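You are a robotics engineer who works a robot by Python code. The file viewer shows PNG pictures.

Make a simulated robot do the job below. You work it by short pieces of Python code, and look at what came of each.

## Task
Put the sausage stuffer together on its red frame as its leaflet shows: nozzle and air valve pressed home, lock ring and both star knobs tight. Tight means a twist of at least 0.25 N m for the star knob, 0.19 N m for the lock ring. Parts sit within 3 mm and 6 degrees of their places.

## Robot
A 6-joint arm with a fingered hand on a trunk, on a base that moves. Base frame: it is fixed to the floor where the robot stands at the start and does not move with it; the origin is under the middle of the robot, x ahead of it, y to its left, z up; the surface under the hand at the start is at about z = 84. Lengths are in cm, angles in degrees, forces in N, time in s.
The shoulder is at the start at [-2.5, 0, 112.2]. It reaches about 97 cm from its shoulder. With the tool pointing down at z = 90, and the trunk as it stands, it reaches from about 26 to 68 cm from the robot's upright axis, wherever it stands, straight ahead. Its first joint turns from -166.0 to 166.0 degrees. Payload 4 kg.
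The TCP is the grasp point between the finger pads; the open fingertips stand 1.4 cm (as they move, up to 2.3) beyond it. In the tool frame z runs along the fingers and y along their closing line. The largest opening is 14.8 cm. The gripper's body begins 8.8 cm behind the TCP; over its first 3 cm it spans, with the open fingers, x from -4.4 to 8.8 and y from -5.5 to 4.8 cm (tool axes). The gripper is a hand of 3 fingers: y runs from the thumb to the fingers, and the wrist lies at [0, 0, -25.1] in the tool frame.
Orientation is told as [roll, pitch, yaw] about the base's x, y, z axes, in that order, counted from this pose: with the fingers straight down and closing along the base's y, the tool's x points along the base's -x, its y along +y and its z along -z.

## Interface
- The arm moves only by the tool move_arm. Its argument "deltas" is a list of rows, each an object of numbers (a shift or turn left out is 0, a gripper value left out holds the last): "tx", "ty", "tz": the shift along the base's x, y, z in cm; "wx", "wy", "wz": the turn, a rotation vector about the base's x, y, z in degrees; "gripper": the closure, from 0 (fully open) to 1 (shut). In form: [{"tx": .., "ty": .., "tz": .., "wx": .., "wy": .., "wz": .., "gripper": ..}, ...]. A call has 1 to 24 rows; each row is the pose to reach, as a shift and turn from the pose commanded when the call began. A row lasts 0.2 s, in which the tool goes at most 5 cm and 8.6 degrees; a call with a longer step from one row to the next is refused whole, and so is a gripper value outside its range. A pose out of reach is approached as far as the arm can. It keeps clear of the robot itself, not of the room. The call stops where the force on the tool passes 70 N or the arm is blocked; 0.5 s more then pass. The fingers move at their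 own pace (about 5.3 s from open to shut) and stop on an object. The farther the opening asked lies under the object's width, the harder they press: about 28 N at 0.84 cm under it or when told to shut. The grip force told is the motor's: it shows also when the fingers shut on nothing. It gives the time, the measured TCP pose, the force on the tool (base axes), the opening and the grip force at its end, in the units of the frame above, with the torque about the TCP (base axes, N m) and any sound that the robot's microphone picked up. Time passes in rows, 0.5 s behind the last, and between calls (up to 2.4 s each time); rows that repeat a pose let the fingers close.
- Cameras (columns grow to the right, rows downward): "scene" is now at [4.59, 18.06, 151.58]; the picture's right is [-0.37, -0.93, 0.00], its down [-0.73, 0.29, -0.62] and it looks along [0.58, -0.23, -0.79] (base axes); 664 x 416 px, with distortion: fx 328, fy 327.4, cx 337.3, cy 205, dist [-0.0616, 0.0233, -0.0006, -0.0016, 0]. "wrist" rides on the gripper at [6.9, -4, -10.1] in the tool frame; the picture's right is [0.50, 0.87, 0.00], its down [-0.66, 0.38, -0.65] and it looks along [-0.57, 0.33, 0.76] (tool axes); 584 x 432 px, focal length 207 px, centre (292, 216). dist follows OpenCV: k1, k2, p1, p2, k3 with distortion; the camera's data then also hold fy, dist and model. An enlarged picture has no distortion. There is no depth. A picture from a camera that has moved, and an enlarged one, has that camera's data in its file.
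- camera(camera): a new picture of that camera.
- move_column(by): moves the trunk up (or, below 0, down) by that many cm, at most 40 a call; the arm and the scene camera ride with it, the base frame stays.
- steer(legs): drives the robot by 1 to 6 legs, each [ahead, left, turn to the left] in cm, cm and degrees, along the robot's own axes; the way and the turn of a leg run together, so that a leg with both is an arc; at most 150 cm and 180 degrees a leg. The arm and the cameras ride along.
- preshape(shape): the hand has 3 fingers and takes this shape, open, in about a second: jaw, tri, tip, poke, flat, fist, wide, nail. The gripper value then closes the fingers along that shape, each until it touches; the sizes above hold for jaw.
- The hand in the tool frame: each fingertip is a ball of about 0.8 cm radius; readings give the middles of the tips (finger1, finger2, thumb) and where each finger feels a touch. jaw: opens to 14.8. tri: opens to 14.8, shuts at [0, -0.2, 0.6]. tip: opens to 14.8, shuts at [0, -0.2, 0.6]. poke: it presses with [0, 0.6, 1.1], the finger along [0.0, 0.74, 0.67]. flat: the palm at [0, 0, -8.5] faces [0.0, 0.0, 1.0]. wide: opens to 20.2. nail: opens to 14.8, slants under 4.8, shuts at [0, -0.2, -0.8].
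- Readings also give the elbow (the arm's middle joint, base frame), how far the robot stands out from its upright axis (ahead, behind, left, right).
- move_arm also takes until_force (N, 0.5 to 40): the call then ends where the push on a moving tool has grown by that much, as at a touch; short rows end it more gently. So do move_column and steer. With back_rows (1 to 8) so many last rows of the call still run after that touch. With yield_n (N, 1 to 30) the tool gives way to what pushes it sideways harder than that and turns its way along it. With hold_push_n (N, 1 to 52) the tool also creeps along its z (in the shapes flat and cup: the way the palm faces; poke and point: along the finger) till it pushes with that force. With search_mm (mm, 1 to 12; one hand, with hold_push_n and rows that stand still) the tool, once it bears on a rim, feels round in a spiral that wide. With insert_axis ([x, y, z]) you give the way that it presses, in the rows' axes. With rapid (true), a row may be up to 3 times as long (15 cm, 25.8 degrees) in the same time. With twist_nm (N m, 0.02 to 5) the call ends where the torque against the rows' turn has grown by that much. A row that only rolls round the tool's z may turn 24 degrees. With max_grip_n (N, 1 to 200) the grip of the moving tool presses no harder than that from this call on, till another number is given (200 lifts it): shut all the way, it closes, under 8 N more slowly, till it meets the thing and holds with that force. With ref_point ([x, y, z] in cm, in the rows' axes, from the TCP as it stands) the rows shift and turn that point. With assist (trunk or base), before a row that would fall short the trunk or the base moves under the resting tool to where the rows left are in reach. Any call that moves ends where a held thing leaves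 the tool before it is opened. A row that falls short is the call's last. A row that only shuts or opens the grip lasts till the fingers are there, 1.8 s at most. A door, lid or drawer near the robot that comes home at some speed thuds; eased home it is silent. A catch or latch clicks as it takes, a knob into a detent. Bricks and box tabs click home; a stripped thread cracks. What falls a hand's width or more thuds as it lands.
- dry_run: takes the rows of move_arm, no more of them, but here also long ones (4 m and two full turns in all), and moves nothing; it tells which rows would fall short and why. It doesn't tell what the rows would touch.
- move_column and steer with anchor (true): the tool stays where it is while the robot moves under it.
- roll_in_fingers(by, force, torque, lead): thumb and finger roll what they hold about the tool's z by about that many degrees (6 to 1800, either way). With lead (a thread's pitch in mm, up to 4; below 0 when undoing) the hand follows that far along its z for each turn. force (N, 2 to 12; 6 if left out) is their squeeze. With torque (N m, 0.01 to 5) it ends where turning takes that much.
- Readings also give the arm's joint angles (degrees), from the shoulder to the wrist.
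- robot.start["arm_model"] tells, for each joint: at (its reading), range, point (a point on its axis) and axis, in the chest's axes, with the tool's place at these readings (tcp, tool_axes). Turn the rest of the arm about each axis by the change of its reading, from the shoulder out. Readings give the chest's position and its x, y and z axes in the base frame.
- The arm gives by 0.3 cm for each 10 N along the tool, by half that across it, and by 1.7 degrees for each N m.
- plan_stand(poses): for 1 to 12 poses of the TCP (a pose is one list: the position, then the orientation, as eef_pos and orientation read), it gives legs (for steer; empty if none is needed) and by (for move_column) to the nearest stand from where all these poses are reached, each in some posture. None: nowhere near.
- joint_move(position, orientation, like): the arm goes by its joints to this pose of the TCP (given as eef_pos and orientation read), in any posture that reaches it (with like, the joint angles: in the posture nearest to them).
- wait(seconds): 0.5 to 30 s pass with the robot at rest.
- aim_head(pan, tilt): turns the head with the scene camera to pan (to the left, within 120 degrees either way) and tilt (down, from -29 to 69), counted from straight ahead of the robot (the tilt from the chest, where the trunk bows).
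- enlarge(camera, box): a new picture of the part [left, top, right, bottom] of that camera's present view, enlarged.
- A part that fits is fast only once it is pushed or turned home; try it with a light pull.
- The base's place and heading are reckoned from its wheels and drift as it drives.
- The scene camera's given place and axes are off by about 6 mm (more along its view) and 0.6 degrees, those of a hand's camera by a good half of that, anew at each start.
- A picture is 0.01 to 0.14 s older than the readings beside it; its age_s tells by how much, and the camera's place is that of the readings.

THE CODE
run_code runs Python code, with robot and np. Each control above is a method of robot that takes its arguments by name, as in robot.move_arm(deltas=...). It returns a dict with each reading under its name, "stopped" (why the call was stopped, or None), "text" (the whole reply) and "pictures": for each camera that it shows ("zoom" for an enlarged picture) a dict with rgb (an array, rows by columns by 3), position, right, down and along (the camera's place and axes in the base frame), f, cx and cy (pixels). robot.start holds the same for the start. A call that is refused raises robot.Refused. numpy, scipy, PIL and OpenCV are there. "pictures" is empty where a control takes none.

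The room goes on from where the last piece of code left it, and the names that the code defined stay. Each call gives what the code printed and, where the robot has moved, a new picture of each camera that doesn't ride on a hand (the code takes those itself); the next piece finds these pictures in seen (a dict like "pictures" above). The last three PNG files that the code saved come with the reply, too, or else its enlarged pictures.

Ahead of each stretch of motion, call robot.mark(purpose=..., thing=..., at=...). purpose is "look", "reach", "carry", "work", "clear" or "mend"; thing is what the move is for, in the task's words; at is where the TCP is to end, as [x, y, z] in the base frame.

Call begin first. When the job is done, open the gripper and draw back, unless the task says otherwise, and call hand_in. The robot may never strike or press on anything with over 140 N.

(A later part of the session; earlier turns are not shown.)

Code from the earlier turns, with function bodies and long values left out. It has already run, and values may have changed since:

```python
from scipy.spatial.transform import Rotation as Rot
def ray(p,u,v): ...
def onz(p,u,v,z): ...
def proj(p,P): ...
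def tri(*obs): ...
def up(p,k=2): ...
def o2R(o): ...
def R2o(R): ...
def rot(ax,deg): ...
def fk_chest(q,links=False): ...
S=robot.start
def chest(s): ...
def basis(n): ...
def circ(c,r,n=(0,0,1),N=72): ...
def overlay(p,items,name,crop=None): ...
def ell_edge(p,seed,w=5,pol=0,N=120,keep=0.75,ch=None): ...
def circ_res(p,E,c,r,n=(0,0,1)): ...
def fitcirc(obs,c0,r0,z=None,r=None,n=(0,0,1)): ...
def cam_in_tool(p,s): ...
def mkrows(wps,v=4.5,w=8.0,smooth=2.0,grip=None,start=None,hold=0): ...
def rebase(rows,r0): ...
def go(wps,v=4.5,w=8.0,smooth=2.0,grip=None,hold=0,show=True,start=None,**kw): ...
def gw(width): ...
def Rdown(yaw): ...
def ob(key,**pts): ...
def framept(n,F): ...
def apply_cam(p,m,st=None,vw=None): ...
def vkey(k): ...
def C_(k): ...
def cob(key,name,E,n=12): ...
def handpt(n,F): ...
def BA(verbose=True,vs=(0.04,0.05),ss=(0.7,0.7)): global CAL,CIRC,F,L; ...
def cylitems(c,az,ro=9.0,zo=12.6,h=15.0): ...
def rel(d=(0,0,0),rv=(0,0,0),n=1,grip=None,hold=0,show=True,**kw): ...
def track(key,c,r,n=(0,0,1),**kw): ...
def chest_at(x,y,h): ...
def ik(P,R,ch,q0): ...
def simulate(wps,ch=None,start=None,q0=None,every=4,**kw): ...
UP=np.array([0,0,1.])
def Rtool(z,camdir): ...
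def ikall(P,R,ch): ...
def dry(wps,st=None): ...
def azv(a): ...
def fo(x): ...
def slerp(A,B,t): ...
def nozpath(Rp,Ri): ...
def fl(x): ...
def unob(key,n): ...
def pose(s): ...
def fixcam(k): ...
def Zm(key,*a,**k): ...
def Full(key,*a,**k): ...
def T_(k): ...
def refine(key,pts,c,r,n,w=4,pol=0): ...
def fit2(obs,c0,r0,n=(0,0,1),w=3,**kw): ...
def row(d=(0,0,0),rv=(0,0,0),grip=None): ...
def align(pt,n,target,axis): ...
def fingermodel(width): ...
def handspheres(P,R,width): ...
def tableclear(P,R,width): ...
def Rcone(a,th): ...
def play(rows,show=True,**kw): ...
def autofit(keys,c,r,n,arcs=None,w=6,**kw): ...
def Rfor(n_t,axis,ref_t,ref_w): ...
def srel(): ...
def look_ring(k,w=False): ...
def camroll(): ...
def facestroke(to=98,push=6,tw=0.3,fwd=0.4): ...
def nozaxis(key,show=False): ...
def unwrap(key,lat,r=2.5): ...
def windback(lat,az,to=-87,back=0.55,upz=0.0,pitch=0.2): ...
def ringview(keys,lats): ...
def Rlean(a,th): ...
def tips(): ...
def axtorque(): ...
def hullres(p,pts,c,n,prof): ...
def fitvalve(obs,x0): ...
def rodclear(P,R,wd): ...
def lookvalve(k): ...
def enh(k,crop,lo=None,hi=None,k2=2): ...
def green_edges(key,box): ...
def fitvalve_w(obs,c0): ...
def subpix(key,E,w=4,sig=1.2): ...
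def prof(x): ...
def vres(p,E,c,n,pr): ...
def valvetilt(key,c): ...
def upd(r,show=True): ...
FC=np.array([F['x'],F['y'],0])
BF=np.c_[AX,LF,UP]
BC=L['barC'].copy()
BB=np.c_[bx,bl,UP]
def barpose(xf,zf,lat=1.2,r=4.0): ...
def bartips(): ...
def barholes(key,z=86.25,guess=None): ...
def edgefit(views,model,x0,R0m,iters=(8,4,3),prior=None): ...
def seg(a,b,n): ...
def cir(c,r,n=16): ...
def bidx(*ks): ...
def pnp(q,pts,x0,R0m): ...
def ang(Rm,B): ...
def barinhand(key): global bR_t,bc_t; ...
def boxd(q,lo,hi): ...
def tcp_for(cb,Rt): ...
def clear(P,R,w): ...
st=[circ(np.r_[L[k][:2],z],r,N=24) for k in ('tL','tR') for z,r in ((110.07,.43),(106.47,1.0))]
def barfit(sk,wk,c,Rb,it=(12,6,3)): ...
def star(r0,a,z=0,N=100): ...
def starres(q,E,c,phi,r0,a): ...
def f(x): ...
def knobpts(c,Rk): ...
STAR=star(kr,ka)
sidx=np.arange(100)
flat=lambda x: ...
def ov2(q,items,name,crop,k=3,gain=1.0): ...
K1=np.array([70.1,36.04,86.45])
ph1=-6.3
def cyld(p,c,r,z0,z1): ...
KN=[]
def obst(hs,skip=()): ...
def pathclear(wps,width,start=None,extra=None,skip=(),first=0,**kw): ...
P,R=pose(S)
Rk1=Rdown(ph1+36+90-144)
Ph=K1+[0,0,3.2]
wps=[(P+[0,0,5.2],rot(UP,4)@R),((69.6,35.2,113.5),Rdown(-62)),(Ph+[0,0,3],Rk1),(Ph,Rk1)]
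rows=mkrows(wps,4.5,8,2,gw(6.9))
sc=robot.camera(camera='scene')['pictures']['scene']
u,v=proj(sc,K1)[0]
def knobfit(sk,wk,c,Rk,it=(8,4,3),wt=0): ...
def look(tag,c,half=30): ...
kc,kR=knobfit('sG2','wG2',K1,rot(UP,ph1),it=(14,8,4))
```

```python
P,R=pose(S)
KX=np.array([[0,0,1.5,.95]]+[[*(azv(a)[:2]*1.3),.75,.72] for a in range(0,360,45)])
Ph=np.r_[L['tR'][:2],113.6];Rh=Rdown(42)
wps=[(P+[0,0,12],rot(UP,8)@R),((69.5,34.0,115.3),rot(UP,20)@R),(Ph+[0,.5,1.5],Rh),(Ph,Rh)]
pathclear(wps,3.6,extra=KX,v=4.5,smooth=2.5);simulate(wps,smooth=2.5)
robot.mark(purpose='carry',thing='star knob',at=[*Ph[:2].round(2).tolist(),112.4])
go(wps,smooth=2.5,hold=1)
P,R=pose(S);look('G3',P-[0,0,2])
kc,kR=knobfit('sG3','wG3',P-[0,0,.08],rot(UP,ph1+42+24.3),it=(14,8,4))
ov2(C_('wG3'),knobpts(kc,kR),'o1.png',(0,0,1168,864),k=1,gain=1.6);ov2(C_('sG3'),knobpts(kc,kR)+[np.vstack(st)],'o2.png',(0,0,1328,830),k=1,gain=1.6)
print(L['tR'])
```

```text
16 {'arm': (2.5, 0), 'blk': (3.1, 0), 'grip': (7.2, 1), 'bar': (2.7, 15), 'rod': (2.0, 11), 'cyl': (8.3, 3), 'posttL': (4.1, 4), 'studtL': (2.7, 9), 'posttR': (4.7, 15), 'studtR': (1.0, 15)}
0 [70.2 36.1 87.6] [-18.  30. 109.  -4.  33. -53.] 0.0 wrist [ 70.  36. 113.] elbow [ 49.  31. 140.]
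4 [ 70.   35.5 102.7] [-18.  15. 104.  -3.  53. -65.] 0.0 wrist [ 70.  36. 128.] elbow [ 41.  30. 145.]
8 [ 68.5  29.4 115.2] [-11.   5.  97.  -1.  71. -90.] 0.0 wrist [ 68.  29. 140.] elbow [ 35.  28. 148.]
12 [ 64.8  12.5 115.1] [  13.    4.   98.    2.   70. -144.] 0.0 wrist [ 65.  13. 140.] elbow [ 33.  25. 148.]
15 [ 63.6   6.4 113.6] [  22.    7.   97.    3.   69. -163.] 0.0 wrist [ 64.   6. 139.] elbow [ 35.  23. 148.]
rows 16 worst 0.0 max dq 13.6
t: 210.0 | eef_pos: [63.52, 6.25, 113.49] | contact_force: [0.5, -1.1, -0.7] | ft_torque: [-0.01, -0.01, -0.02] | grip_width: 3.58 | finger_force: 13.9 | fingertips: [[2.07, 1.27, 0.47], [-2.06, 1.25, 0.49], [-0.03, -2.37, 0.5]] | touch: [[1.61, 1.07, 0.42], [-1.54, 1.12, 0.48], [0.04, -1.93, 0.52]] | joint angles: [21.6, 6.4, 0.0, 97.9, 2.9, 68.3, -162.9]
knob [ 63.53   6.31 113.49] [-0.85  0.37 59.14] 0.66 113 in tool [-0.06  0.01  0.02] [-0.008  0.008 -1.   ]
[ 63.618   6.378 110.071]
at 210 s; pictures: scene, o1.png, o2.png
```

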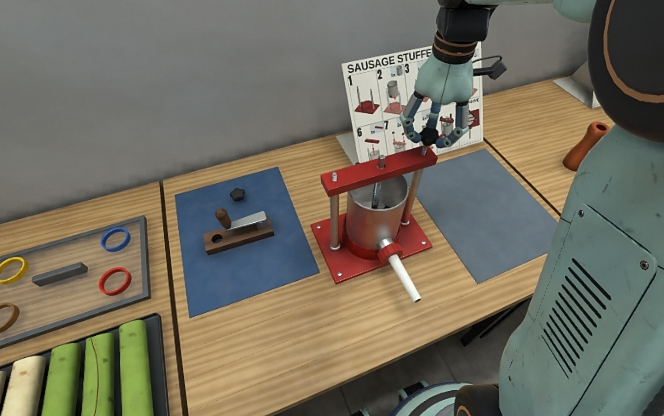

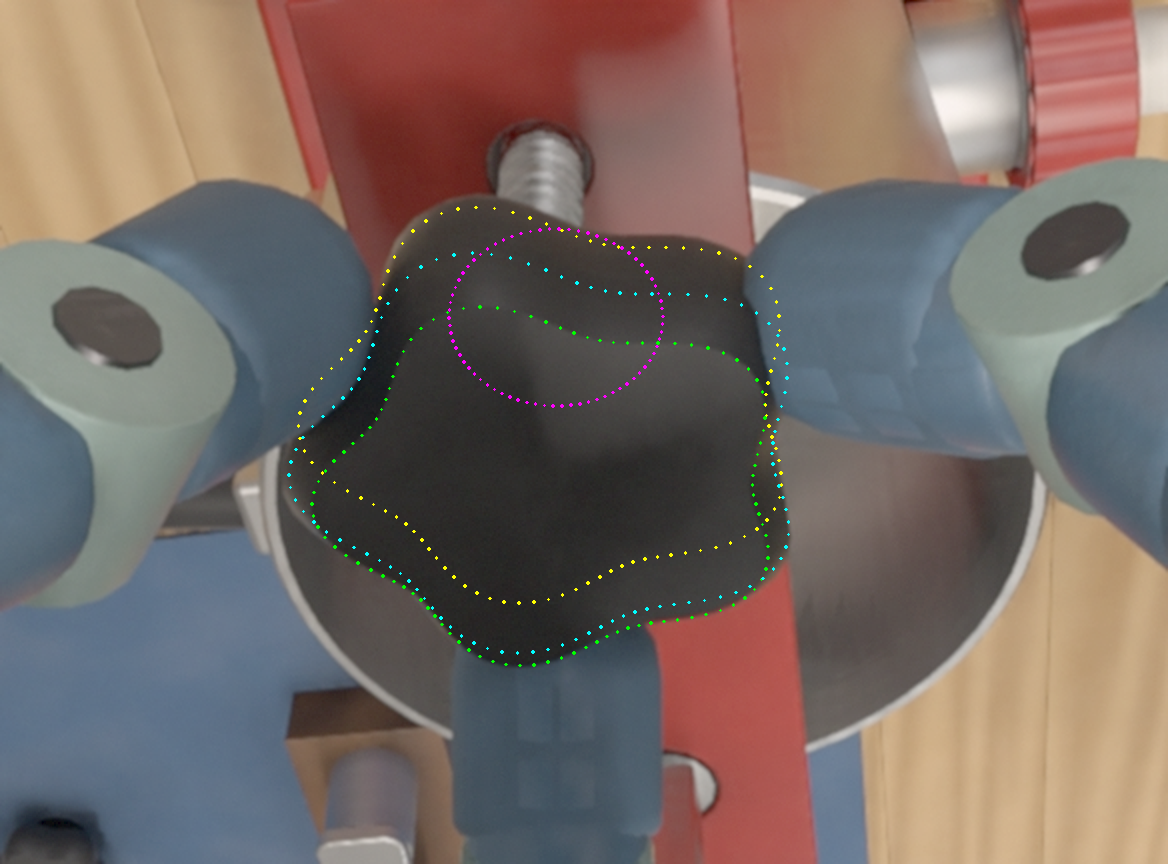

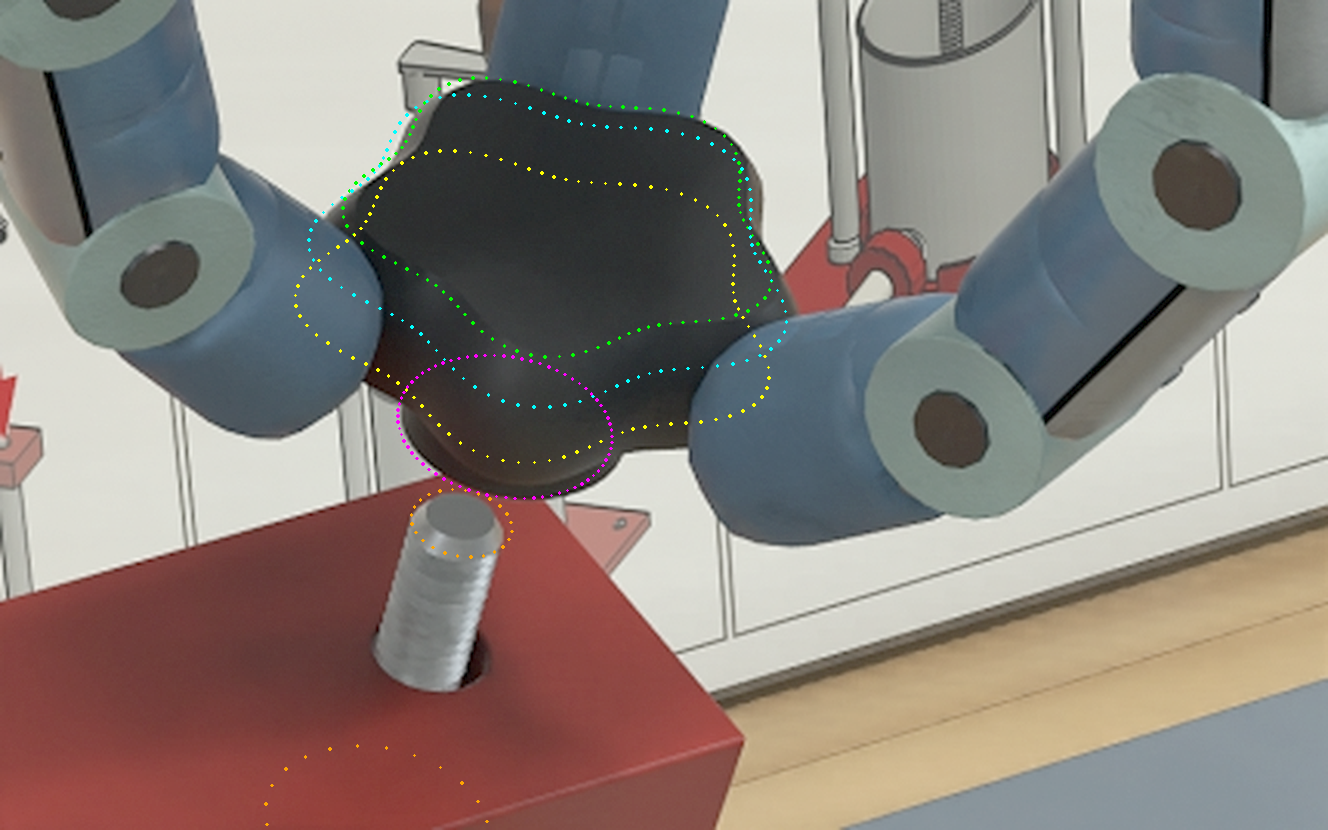

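```python
def latplane(q,u,v):
    o,d=ray(q,u,v);n=np.cross(d,UP);n/=np.linalg.norm(n);return n[:2],n[:2]@o[:2]
qs,qw=C_('sG3'),C_('wG3')
A=[];b=[]
n1,s1=latplane(qs,461,516);n1b,s1b=latplane(qs,420,655);n2,k1_=latplane(qs,513,427);n2b,k1b=latplane(qs,565,219)
print('scene stud',s1-n1@L['tR'][:2],s1b-n1b@L['tR'][:2],'knob',k1_-n2@L['tR'][:2],k1b-n2b@L['tR'][:2],n1)
n3,s3=latplane(qw,541,200);print('wrist stud',s3-n3@L['tR'][:2],'knob',n3@(kc-2.3*kR[:,2]-L['tR'])[:2],'tcp axis',n3@(P+2.3*R[:,2]-L['tR'])[:2],n3)
print('hole via wrist',onz(qw,540,164,108.5)-L['tR'],'stud base edge',onz(qw,543,130,108.5)-L['tR'],'tcp',P-L['tR'],R[:,2])
```

```text
scene stud -0.02250177488468097 -0.03666111480647771 knob 0.1930052045078341 0.13370020058147958 [-0.774 -0.633]
wrist stud 0.12447293262594883 knob -0.041234368560296226 tcp axis -0.06631434333936563 [ 0.936 -0.352]
hole via wrist [ 0.096 -0.164 -1.571] stud base edge [-0.047 -0.496 -1.571] tcp [-0.121 -0.109  3.44 ] [ 0.002 -0.004 -1.   ]
at 210 s; pictures: none, as the robot has not moved
```

```python
d=np.array([.19,.07,0])
rows=[row(d+[0,0,-z]) for z in (.3,.55,.75,.95,1.15,1.35,1.55,1.75,1.95,2.15,2.35,2.55,2.75)]
upd(robot.move_arm(deltas=rows,until_force=3.0))
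P,R=pose(S);print(P-L['tR']);look('G4',P-[0,0,1.5])
kc=P-[0,0,.02]
ov2(C_('wG4'),knobpts(kc,kR),'o1.png',(0,0,1168,864),k=1,gain=1.6);ov2(C_('sG4'),knobpts(kc,kR)+[np.vstack(st)],'o2.png',(0,0,1328,830),k=1,gain=1.6)
```

```text
t: 212.1 | eef_pos: [63.73, 6.46, 112.24] | contact_force: [-1.1, 0.6, 0.1] | ft_torque: [-0.03, 0.05, 0.0] | grip_width: 3.57 | finger_force: 14.0 | fingertips: [[2.11, 1.3, 0.48], [-2.06, 1.25, 0.49], [-0.03, -2.37, 0.5]] | touch: [[1.62, 1.13, 0.48], [-1.61, 1.05, 0.61], [0.04, -1.86, 0.52]] | joint angles: [21.0, 7.2, 0.0, 98.9, 2.8, 66.5, -162.4] | stopped in row 8: the force on the tool changed by as much as was asked; the commanded pose now lies on the row's line, as far along as the tool got
[0.151 0.116 2.193]
at 212 s; pictures: scene, o1.png, o2.png
```

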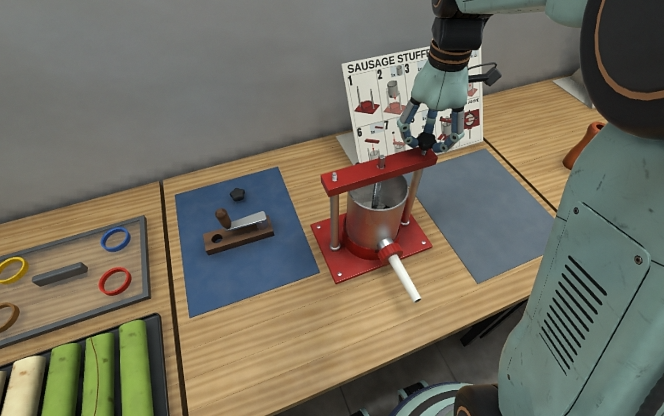

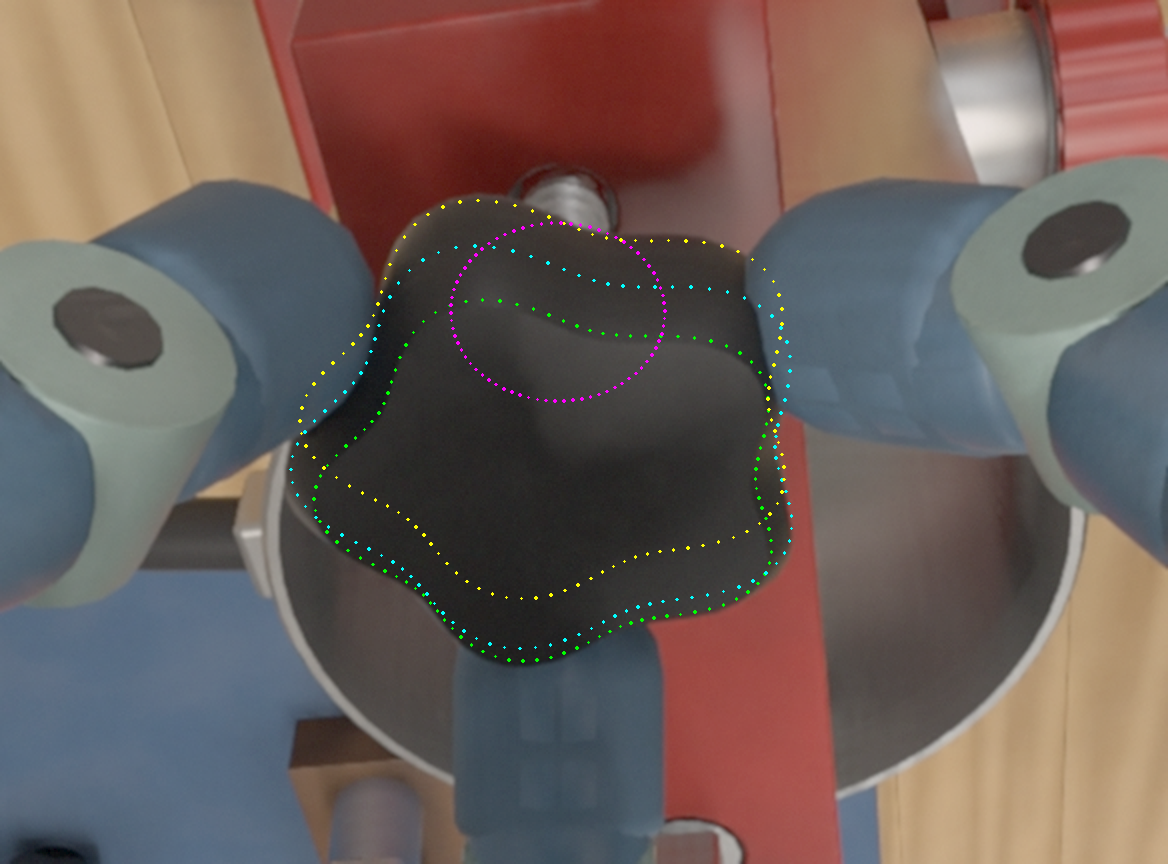

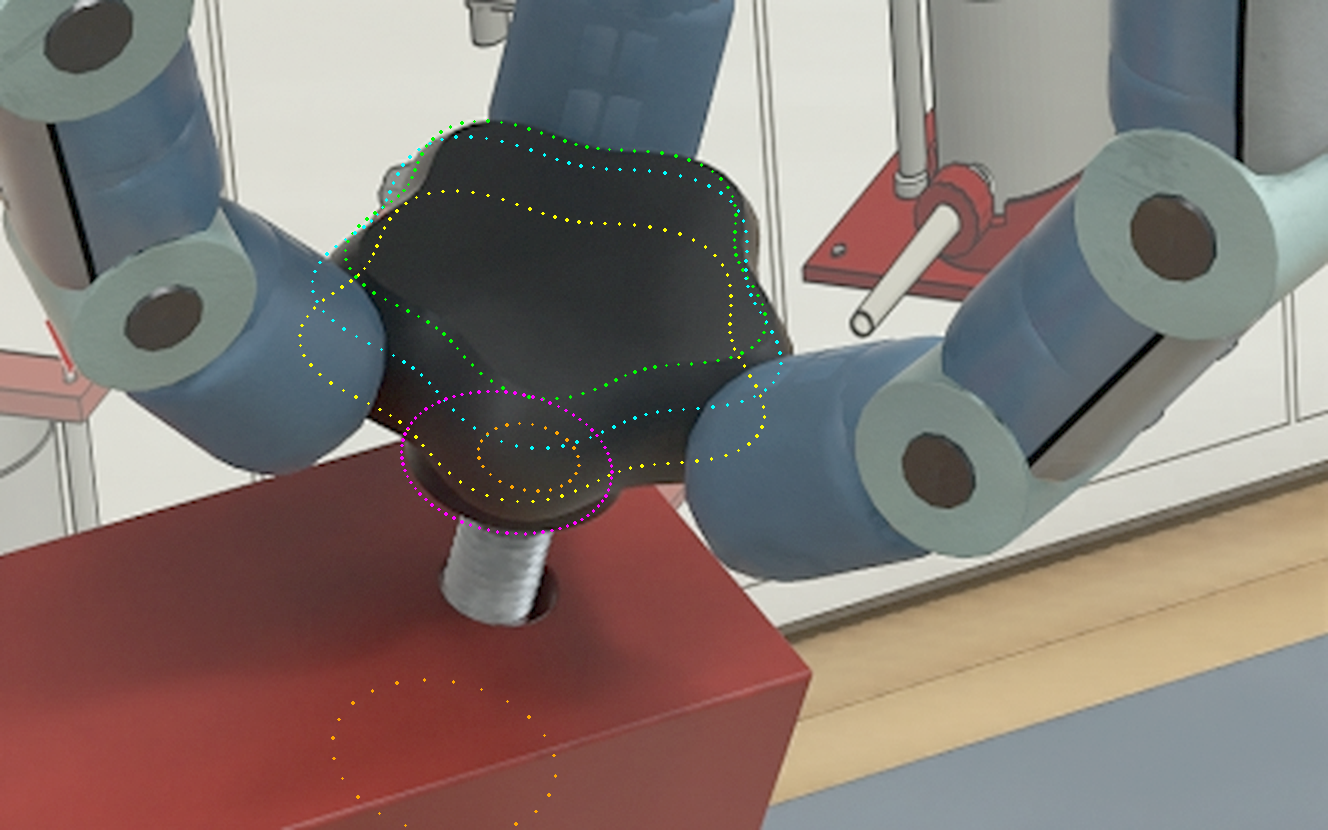

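```python
robot.mark(purpose='work',thing='star knob',at=[*L['tR'][:2].round(2).tolist(),110.8])
d=np.array([-.08,-.02,0]);z0=pose(S)[0][2]
rows=[row(d),row(d)]+[row(d,(0,0,-a)) for a in [8,20]+list(range(40,321,20))+[327]]
upd(robot.move_arm(deltas=rows,hold_push_n=5,twist_nm=0.18))
P,R=pose(S);print(P-L['tR'],P[2]-z0,R[:,2]);look('G5',P-[0,0,1.5])
ov2(C_('wG5'),[],'o1.png',(0,0,1168,864),k=1,gain=1.6);ov2(C_('sG5'),[np.vstack(st)],'o2.png',(0,0,1328,830),k=1,gain=1.6)
```

```text
t: 216.6 | eef_pos: [63.71, 6.46, 111.02] | contact_force: [-0.2, -0.2, 2.6] | ft_torque: [0.02, 0.04, 0.08] | grip_width: 3.64 | finger_force: 13.7 | fingertips: [[2.11, 1.3, 0.48], [-2.06, 1.31, 0.51], [0.03, -2.32, 0.52]] | touch: [[1.54, 1.08, 0.47], [-1.66, 1.12, 0.51], [0.05, -1.77, 0.58]] | joint angles: [21.1, 7.7, 0.0, 100.2, 3.0, 64.7, 164.6]
[0.106 0.089 1.011] -1.1821620314484562 [ 0.002 -0.003 -1.   ]
at 217 s; pictures: scene, o1.png, o2.png
```

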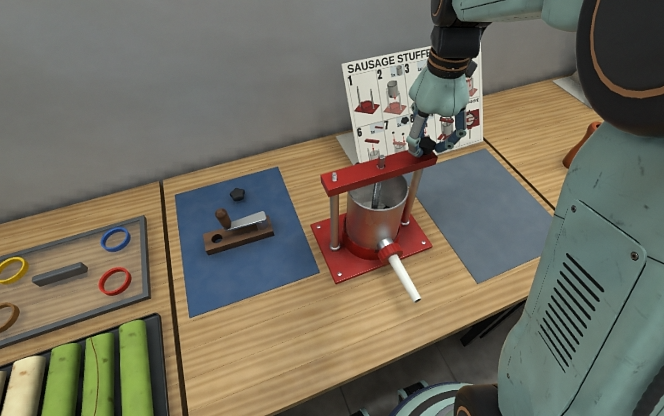

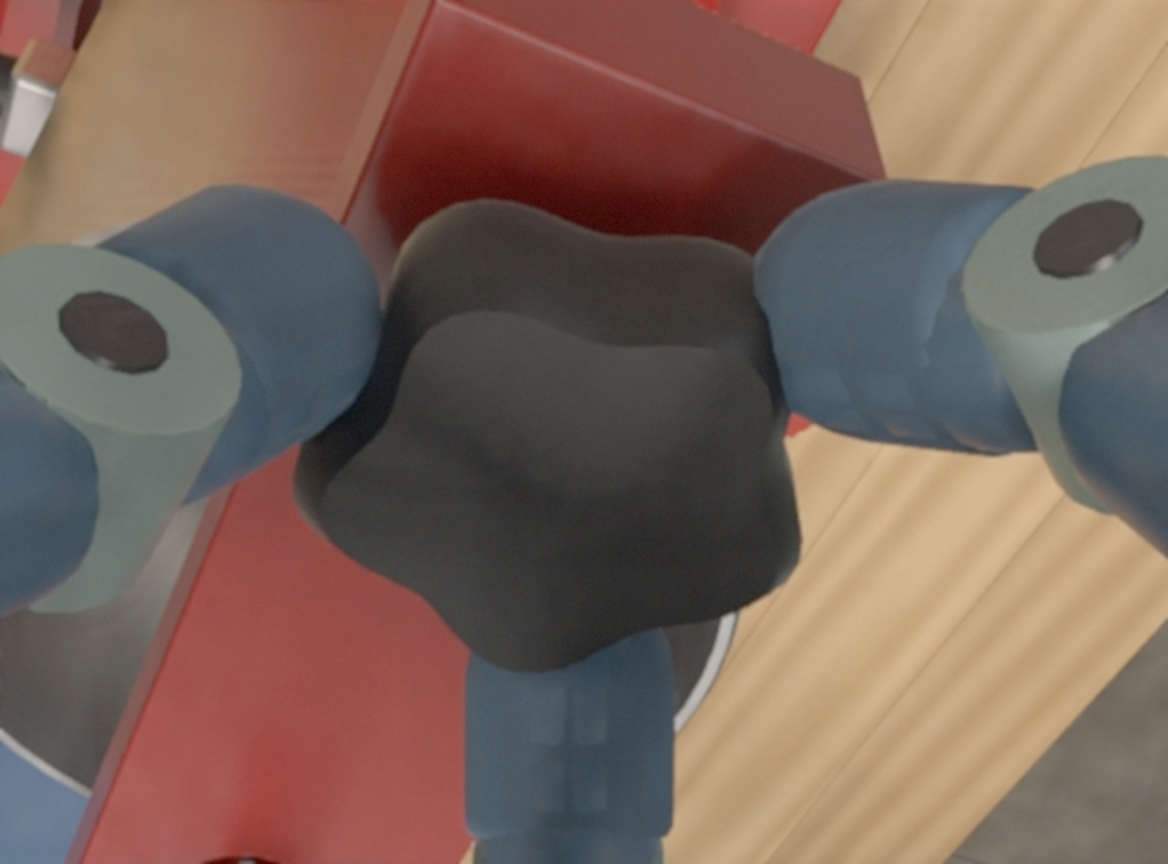

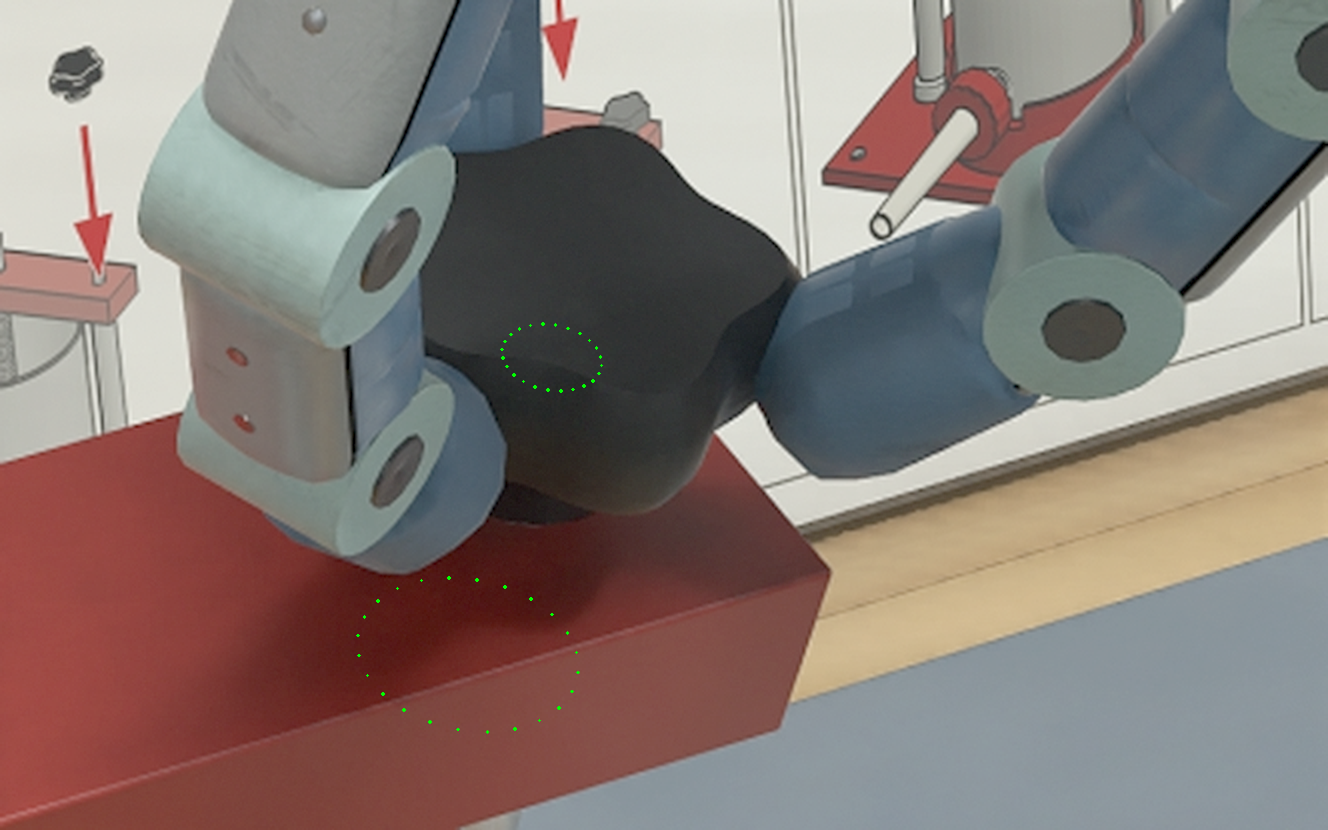

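```python
def windback(angle,dz=0,grip_n=12,wopen=4.9,wshut=2.9,d=(0,0)):
    P,R=pose(S);ax=-R[:,2]
    n=int(np.ceil((angle-14)/23));A=[7]+list(7+(angle-14)*np.arange(1,n+1)/n)
    D=[d[0],d[1],dz]
    rows=[row(grip=gw(wopen))]+[row((0,0,0),UP*a,gw(wopen)) for a in A]+[row(D,UP*angle,gw(wopen)),row(D,UP*angle,gw(wshut))]
    return upd(robot.move_arm(deltas=rows,max_grip_n=grip_n))
windback(327,dz=-.1)
z0=pose(S)[0][2];j0=S['joint angles'][6]
rows=[row((0,0,0),(0,0,-a)) for a in [6]+list(range(18,327,16))+[327]]
upd(robot.move_arm(deltas=rows,hold_push_n=4,twist_nm=0.18))
P,R=pose(S);print(P-L['tR'],P[2]-z0,'turned',S['joint angles'][6]-j0);look('G6',P-[0,0,1.5])
ov2(C_('wG6'),[],'o1.png',(0,0,1168,864),k=1,gain=1.6);ov2(C_('sG6'),[np.vstack(st),circ(np.r_[L['tR'][:2],108.5],.9)],'o2.png',(0,0,1328,830),k=1,gain=1.6)
```

```text
t: 222.4 | eef_pos: [63.62, 6.41, 110.85] | contact_force: [0.5, -0.8, -0.1] | ft_torque: [-0.01, 0.01, -0.01] | grip_width: 3.4 | finger_force: 8.6 | fingertips: [[2.07, 1.23, 0.62], [-2.21, 1.17, 0.53], [0.02, -2.49, 0.57]] | touch: [[1.65, 1.01, 0.58], [-1.68, 1.02, 0.53], [-0.03, -1.92, 0.54]] | joint angles: [21.1, 7.8, 0.0, 100.4, 2.9, 64.6, -162.4]
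t: 227.2 | eef_pos: [63.55, 6.27, 110.56] | contact_force: [-1.3, -2.3, 4.4] | ft_torque: [0.0, 0.03, 0.0] | grip_width: 3.59 | finger_force: 12.1 | fingertips: [[2.14, 1.23, 0.47], [-2.08, 1.19, 0.54], [-0.04, -2.38, 0.56]] | touch: [[1.66, 1.05, 0.5], [-1.55, 1.07, 0.49], [-0.04, -1.89, 0.5]] | joint angles: [21.0, 8.0, 0.0, 100.7, 2.9, 64.0, 164.7]
[-0.073 -0.018  0.433] -0.387330092763591 turned 327.1
at 227 s; pictures: scene, o1.png, o2.png
```

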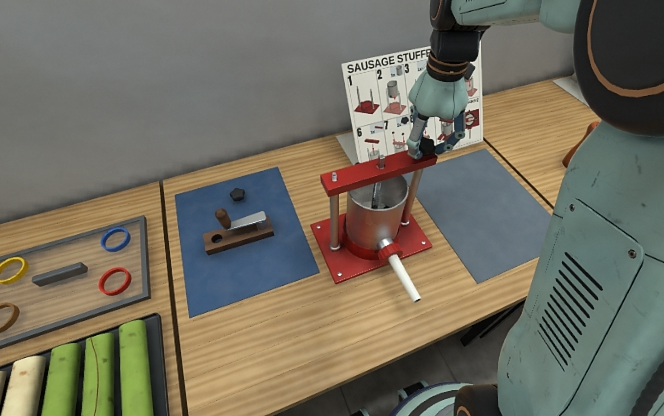

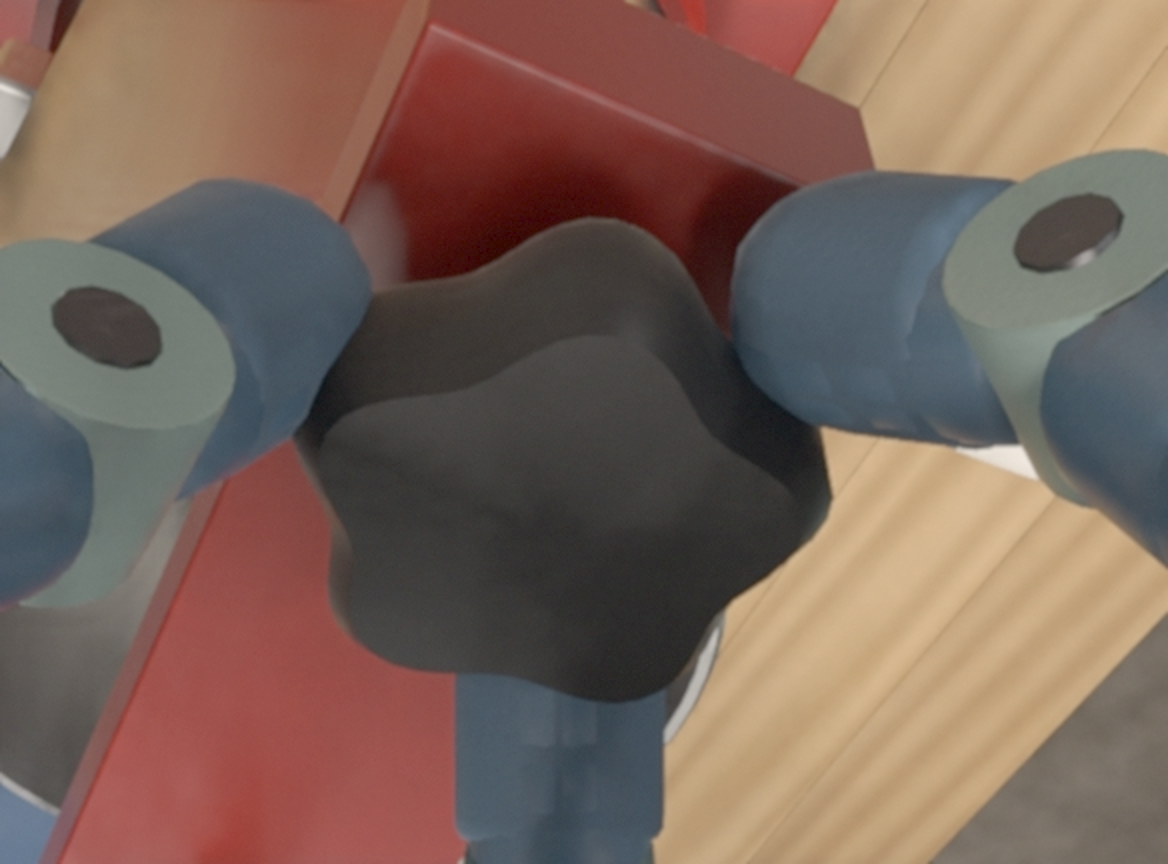

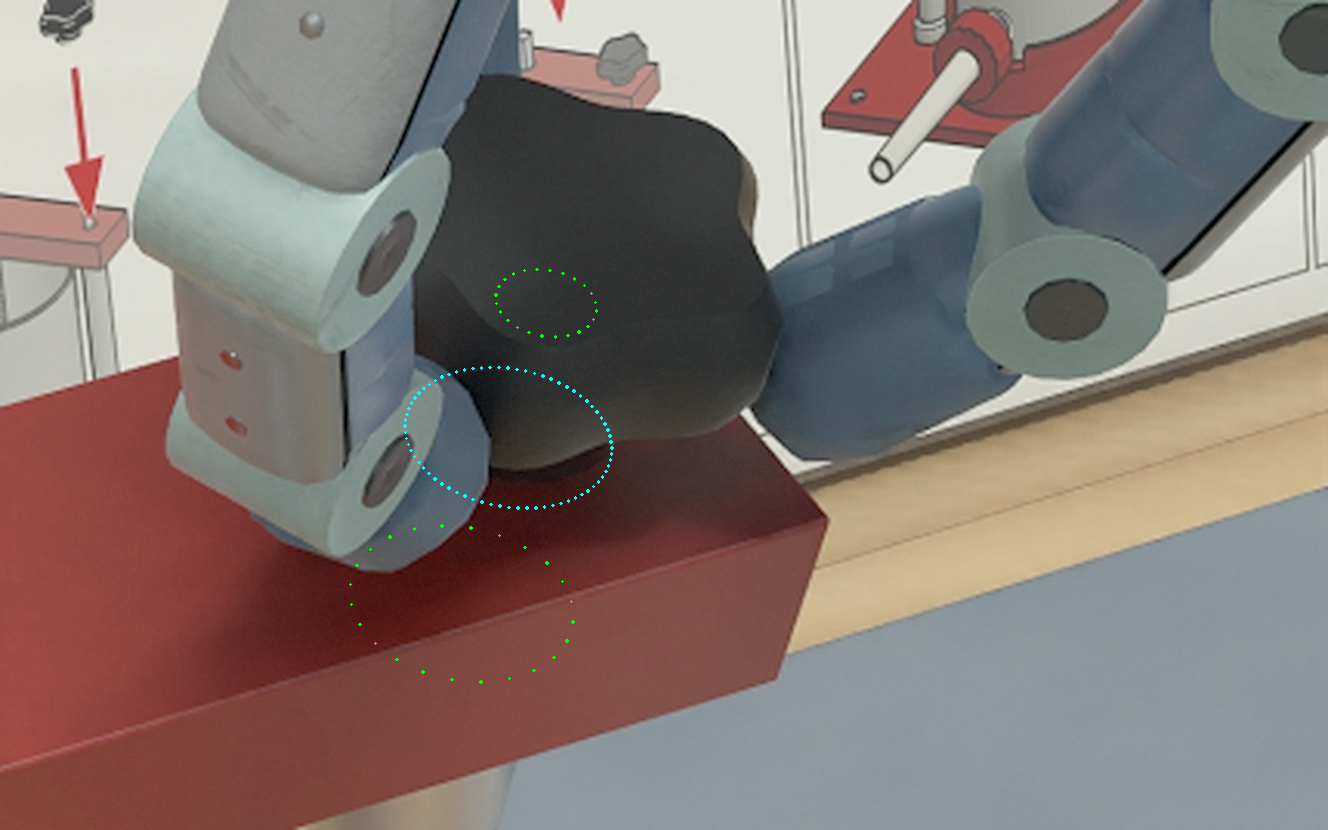

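```python
def stroke(angle=327,tw=.15,step=21):
    j0=S['joint angles'][6];n=int(np.ceil((angle-14)/step));A=[7]+list(7+(angle-14)*np.arange(1,n+1)/n)+[angle]
    r=upd(robot.move_arm(deltas=[row((0,0,0),(0,0,-a)) for a in A],twist_nm=tw));print('turned',round(S['joint angles'][6]-j0,1));return r
def stemview(tag,k):
    c0=np.r_[L[k][:2],109.3];look(tag,c0,half=24)
    ov2(C_('s'+tag),[circ(np.r_[L[k][:2],108.5],.9)],'o'+tag+'.png',(0,0,1328,830),k=1,gain=1.6)
for i,dz in enumerate((.35,-.11)):
    windback(327,dz=dz,grip_n=10)
    r=stroke();stemview('G7%d'%i,'tR')
    if r['stopped']: break
```

```text
t: 233.2 | eef_pos: [63.54, 6.46, 110.68] | contact_force: [0.6, -0.7, 0.2] | ft_torque: [0.02, -0.05, -0.03] | grip_width: 3.58 | finger_force: 9.5 | fingertips: [[2.14, 1.23, 0.47], [-2.13, 1.34, 0.53], [0.0, -2.54, 0.66]] | touch: [[1.56, 0.96, 0.54], [-1.72, 0.92, 0.51], [-0.05, -1.96, 0.58]] | joint angles: [21.2, 7.9, 0.0, 100.6, 3.1, 64.3, -162.6]
t: 237.7 | eef_pos: [63.56, 6.45, 110.67] | contact_force: [0.5, 0.0, -2.9] | ft_torque: [-0.02, -0.02, 0.02] | grip_width: 3.43 | finger_force: 10.0 | fingertips: [[2.14, 1.23, 0.47], [-2.22, 1.29, 0.66], [0.04, -2.41, 0.51]] | touch: [[1.63, 1.0, 0.5], [-1.63, 1.07, 0.52], [0.02, -1.84, 0.6]] | joint angles: [21.3, 7.9, 0.0, 100.5, 3.3, 64.4, 164.1]
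turned 326.7
t: 244.1 | eef_pos: [63.72, 6.39, 110.74] | contact_force: [0.3, 1.1, 0.0] | ft_torque: [0.01, -0.02, 0.02] | grip_width: 3.49 | finger_force: 9.6 | fingertips: [[2.14, 1.23, 0.47], [-2.12, 1.16, 0.59], [0.0, -2.39, 0.67]] | touch: [[1.61, 0.94, 0.53], [-1.69, 0.86, 0.56], [-0.08, -1.97, 0.58]] | joint angles: [21.2, 8.1, 0.0, 100.2, 3.1, 64.7, -162.6]
t: 247.9 | eef_pos: [63.64, 6.53, 110.46] | contact_force: [-0.3, -0.8, 0.0] | ft_torque: [0.01, 0.0, 0.03] | grip_width: 3.57 | finger_force: 9.5 | fingertips: [[2.14, 1.23, 0.47], [-2.12, 1.21, 0.58], [0.06, -2.51, 0.51]] | touch: [[1.54, 0.99, 0.62], [-1.78, 0.87, 0.43], [-0.04, -1.9, 0.51]] | joint angles: [21.2, 8.0, 0.0, 100.5, 3.1, 64.3, 164.2]
turned 326.8
at 248 s; pictures: scene, oG70.png, oG71.png
```

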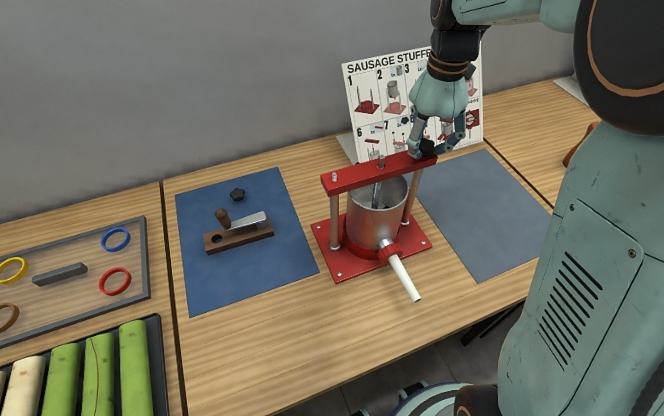

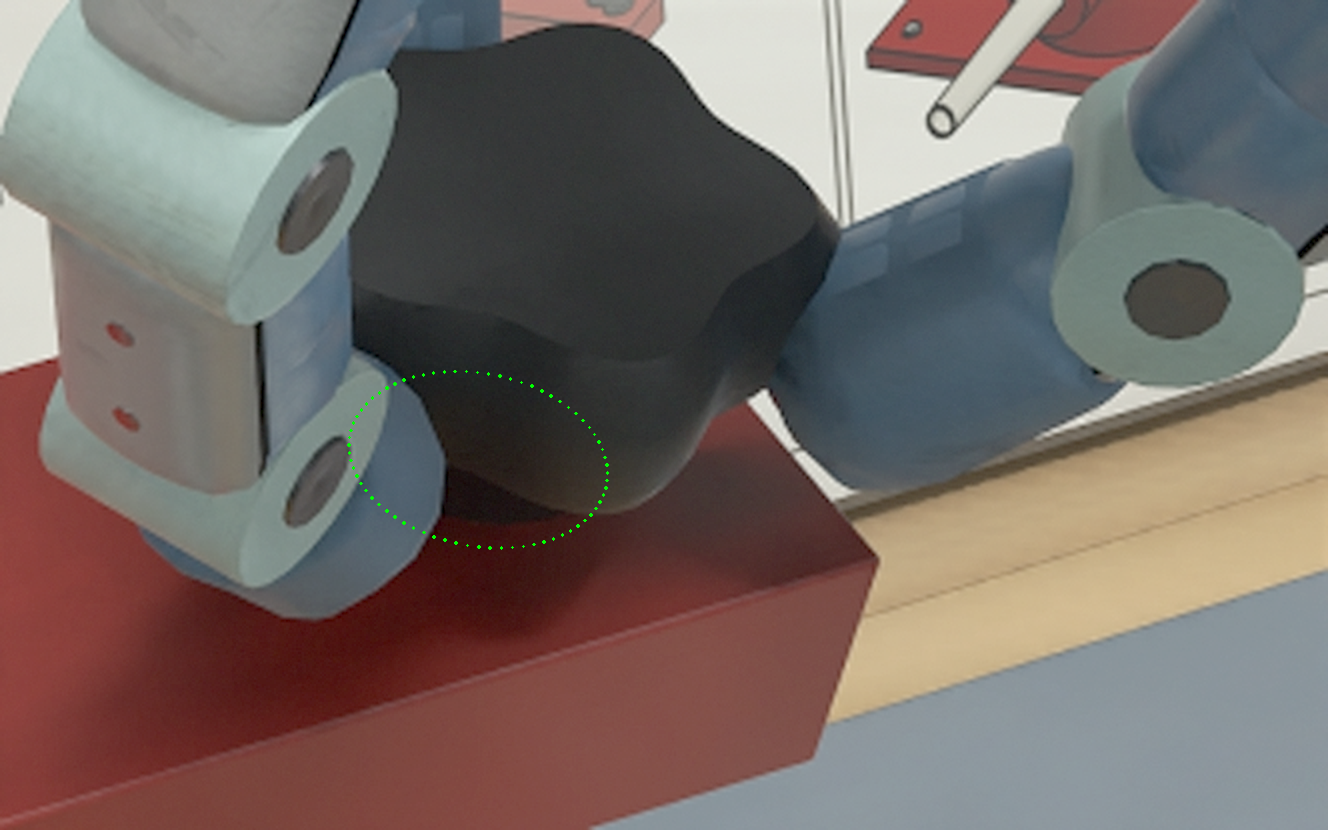

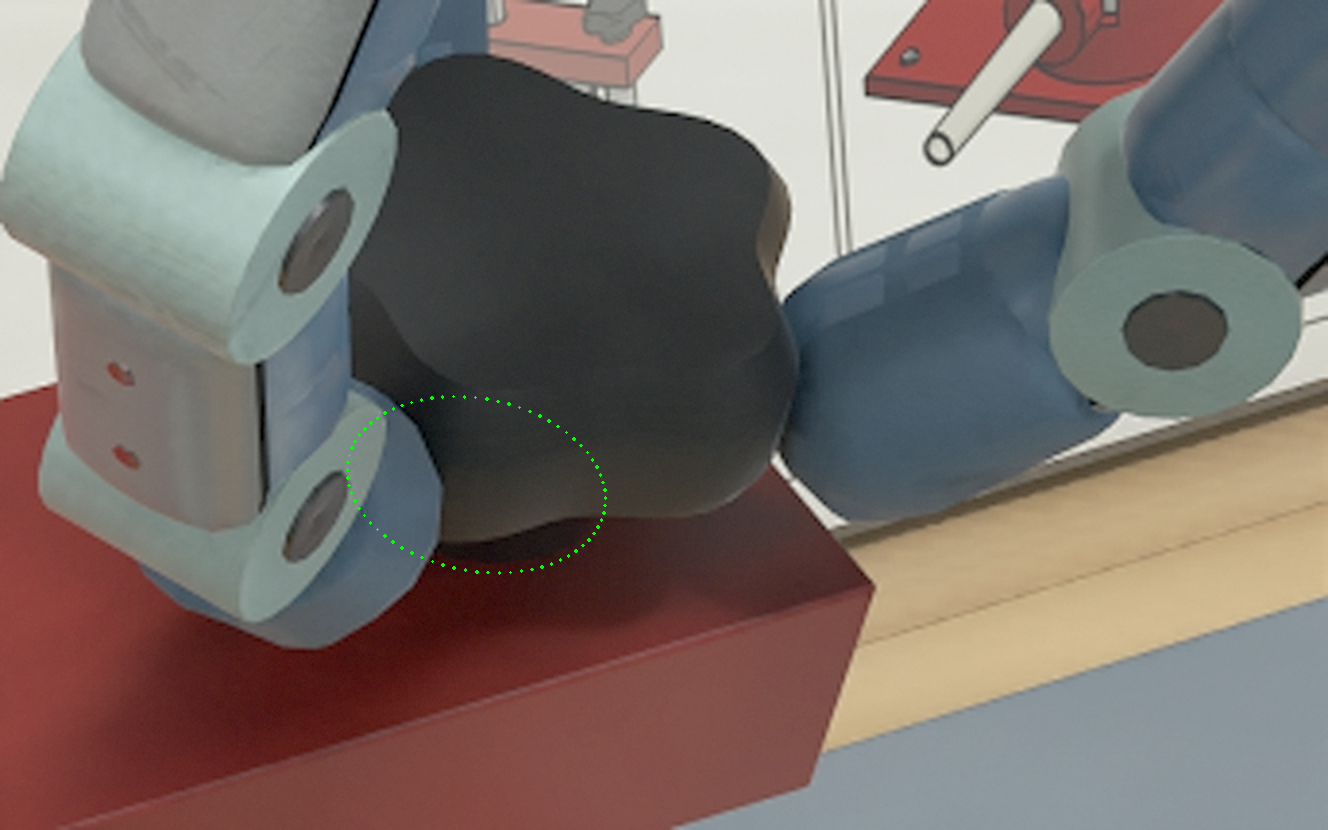

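```python
windback(329,dz=.1,grip_n=12)
r=stroke(329,tw=.15,step=16);stemview('G8','tR')
```

```text
t: 253.5 | eef_pos: [63.74, 6.4, 110.78] | contact_force: [0.1, -0.2, -0.2] | ft_torque: [0.0, 0.0, -0.01] | grip_width: 3.5 | finger_force: 8.7 | fingertips: [[2.04, 1.09, 0.51], [-2.11, 1.16, 0.63], [-0.02, -2.56, 0.63]] | touch: [[1.5, 0.88, 0.53], [-1.71, 0.93, 0.53], [-0.09, -2.02, 0.62]] | joint angles: [21.2, 7.9, 0.0, 100.4, 3.0, 64.6, -164.6]
t: 257.6 | eef_pos: [63.75, 6.14, 110.75] | contact_force: [2.7, -3.5, 0.2] | ft_torque: [0.02, 0.05, 0.07] | grip_width: 3.58 | finger_force: 11.9 | fingertips: [[1.93, 1.14, 0.51], [-2.22, 1.24, 0.57], [0.01, -2.48, 0.52]] | touch: [[1.38, 0.75, 0.47], [-1.78, 0.88, 0.54], [-0.12, -2.0, 0.47]] | joint angles: [21.2, 8.0, 0.0, 100.3, 2.9, 64.3, 93.5] | stopped in row 19: the torque grew by the amount asked; the commanded pose is now the measured one
turned 258.1
at 258 s; pictures: scene, oG8.png
```

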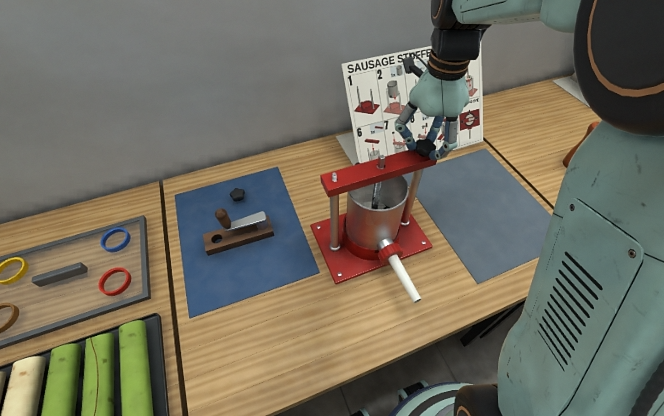

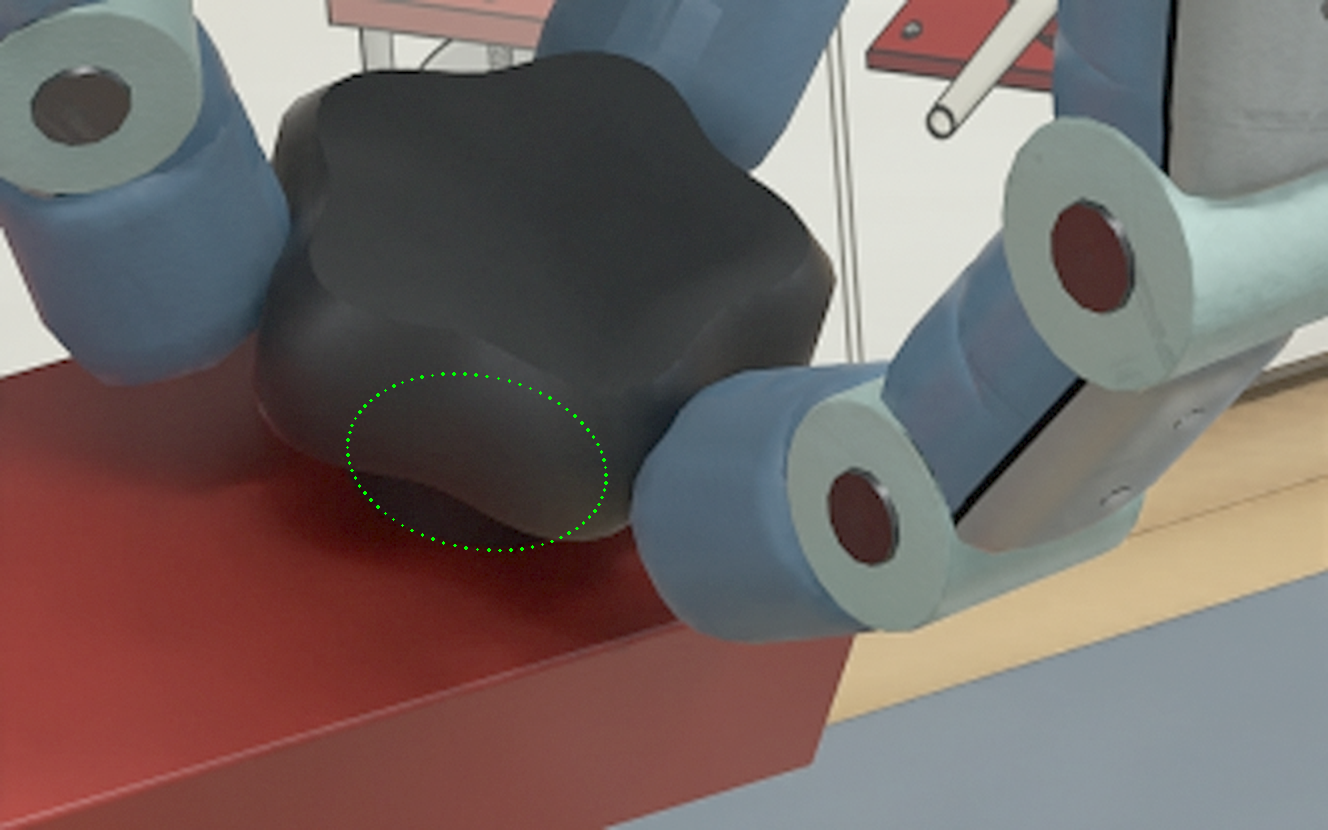

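```python
j0=S['joint angles'][6]
g=gw(2.7)
rows=[row(grip=g)]+[row((0,0,0),(0,0,-1.5*k),g) for k in range(1,24)]
upd(robot.move_arm(deltas=rows,twist_nm=0.28,max_grip_n=24));print('turned',S['joint angles'][6]-j0)
stemview('G9','tR')
ov2(C_('wG8'),[],'o1.png',(0,0,1168,864),k=.6,gain=1.6);ov2(C_('wG9'),[],'o2.png',(0,0,1168,864),k=.6,gain=1.6)
```

```text
t: 259.6 | eef_pos: [63.71, 6.15, 110.72] | contact_force: [2.2, -1.7, 0.6] | ft_torque: [0.01, 0.01, 0.32] | grip_width: 3.55 | finger_force: 24.4 | fingertips: [[1.89, 1.02, 0.51], [-1.95, 1.22, 0.45], [-0.05, -2.45, 0.54]] | touch: [[1.49, 0.87, 0.5], [-1.68, 1.01, 0.51], [-0.01, -1.99, 0.52]] | joint angles: [21.3, 8.0, 0.0, 100.5, 3.0, 64.1, 99.0] | stopped in row 6: the torque grew by the amount asked; the commanded pose is now the measured one
turned 5.5
at 260 s; pictures: scene, oG9.png, o1.png, o2.png
```

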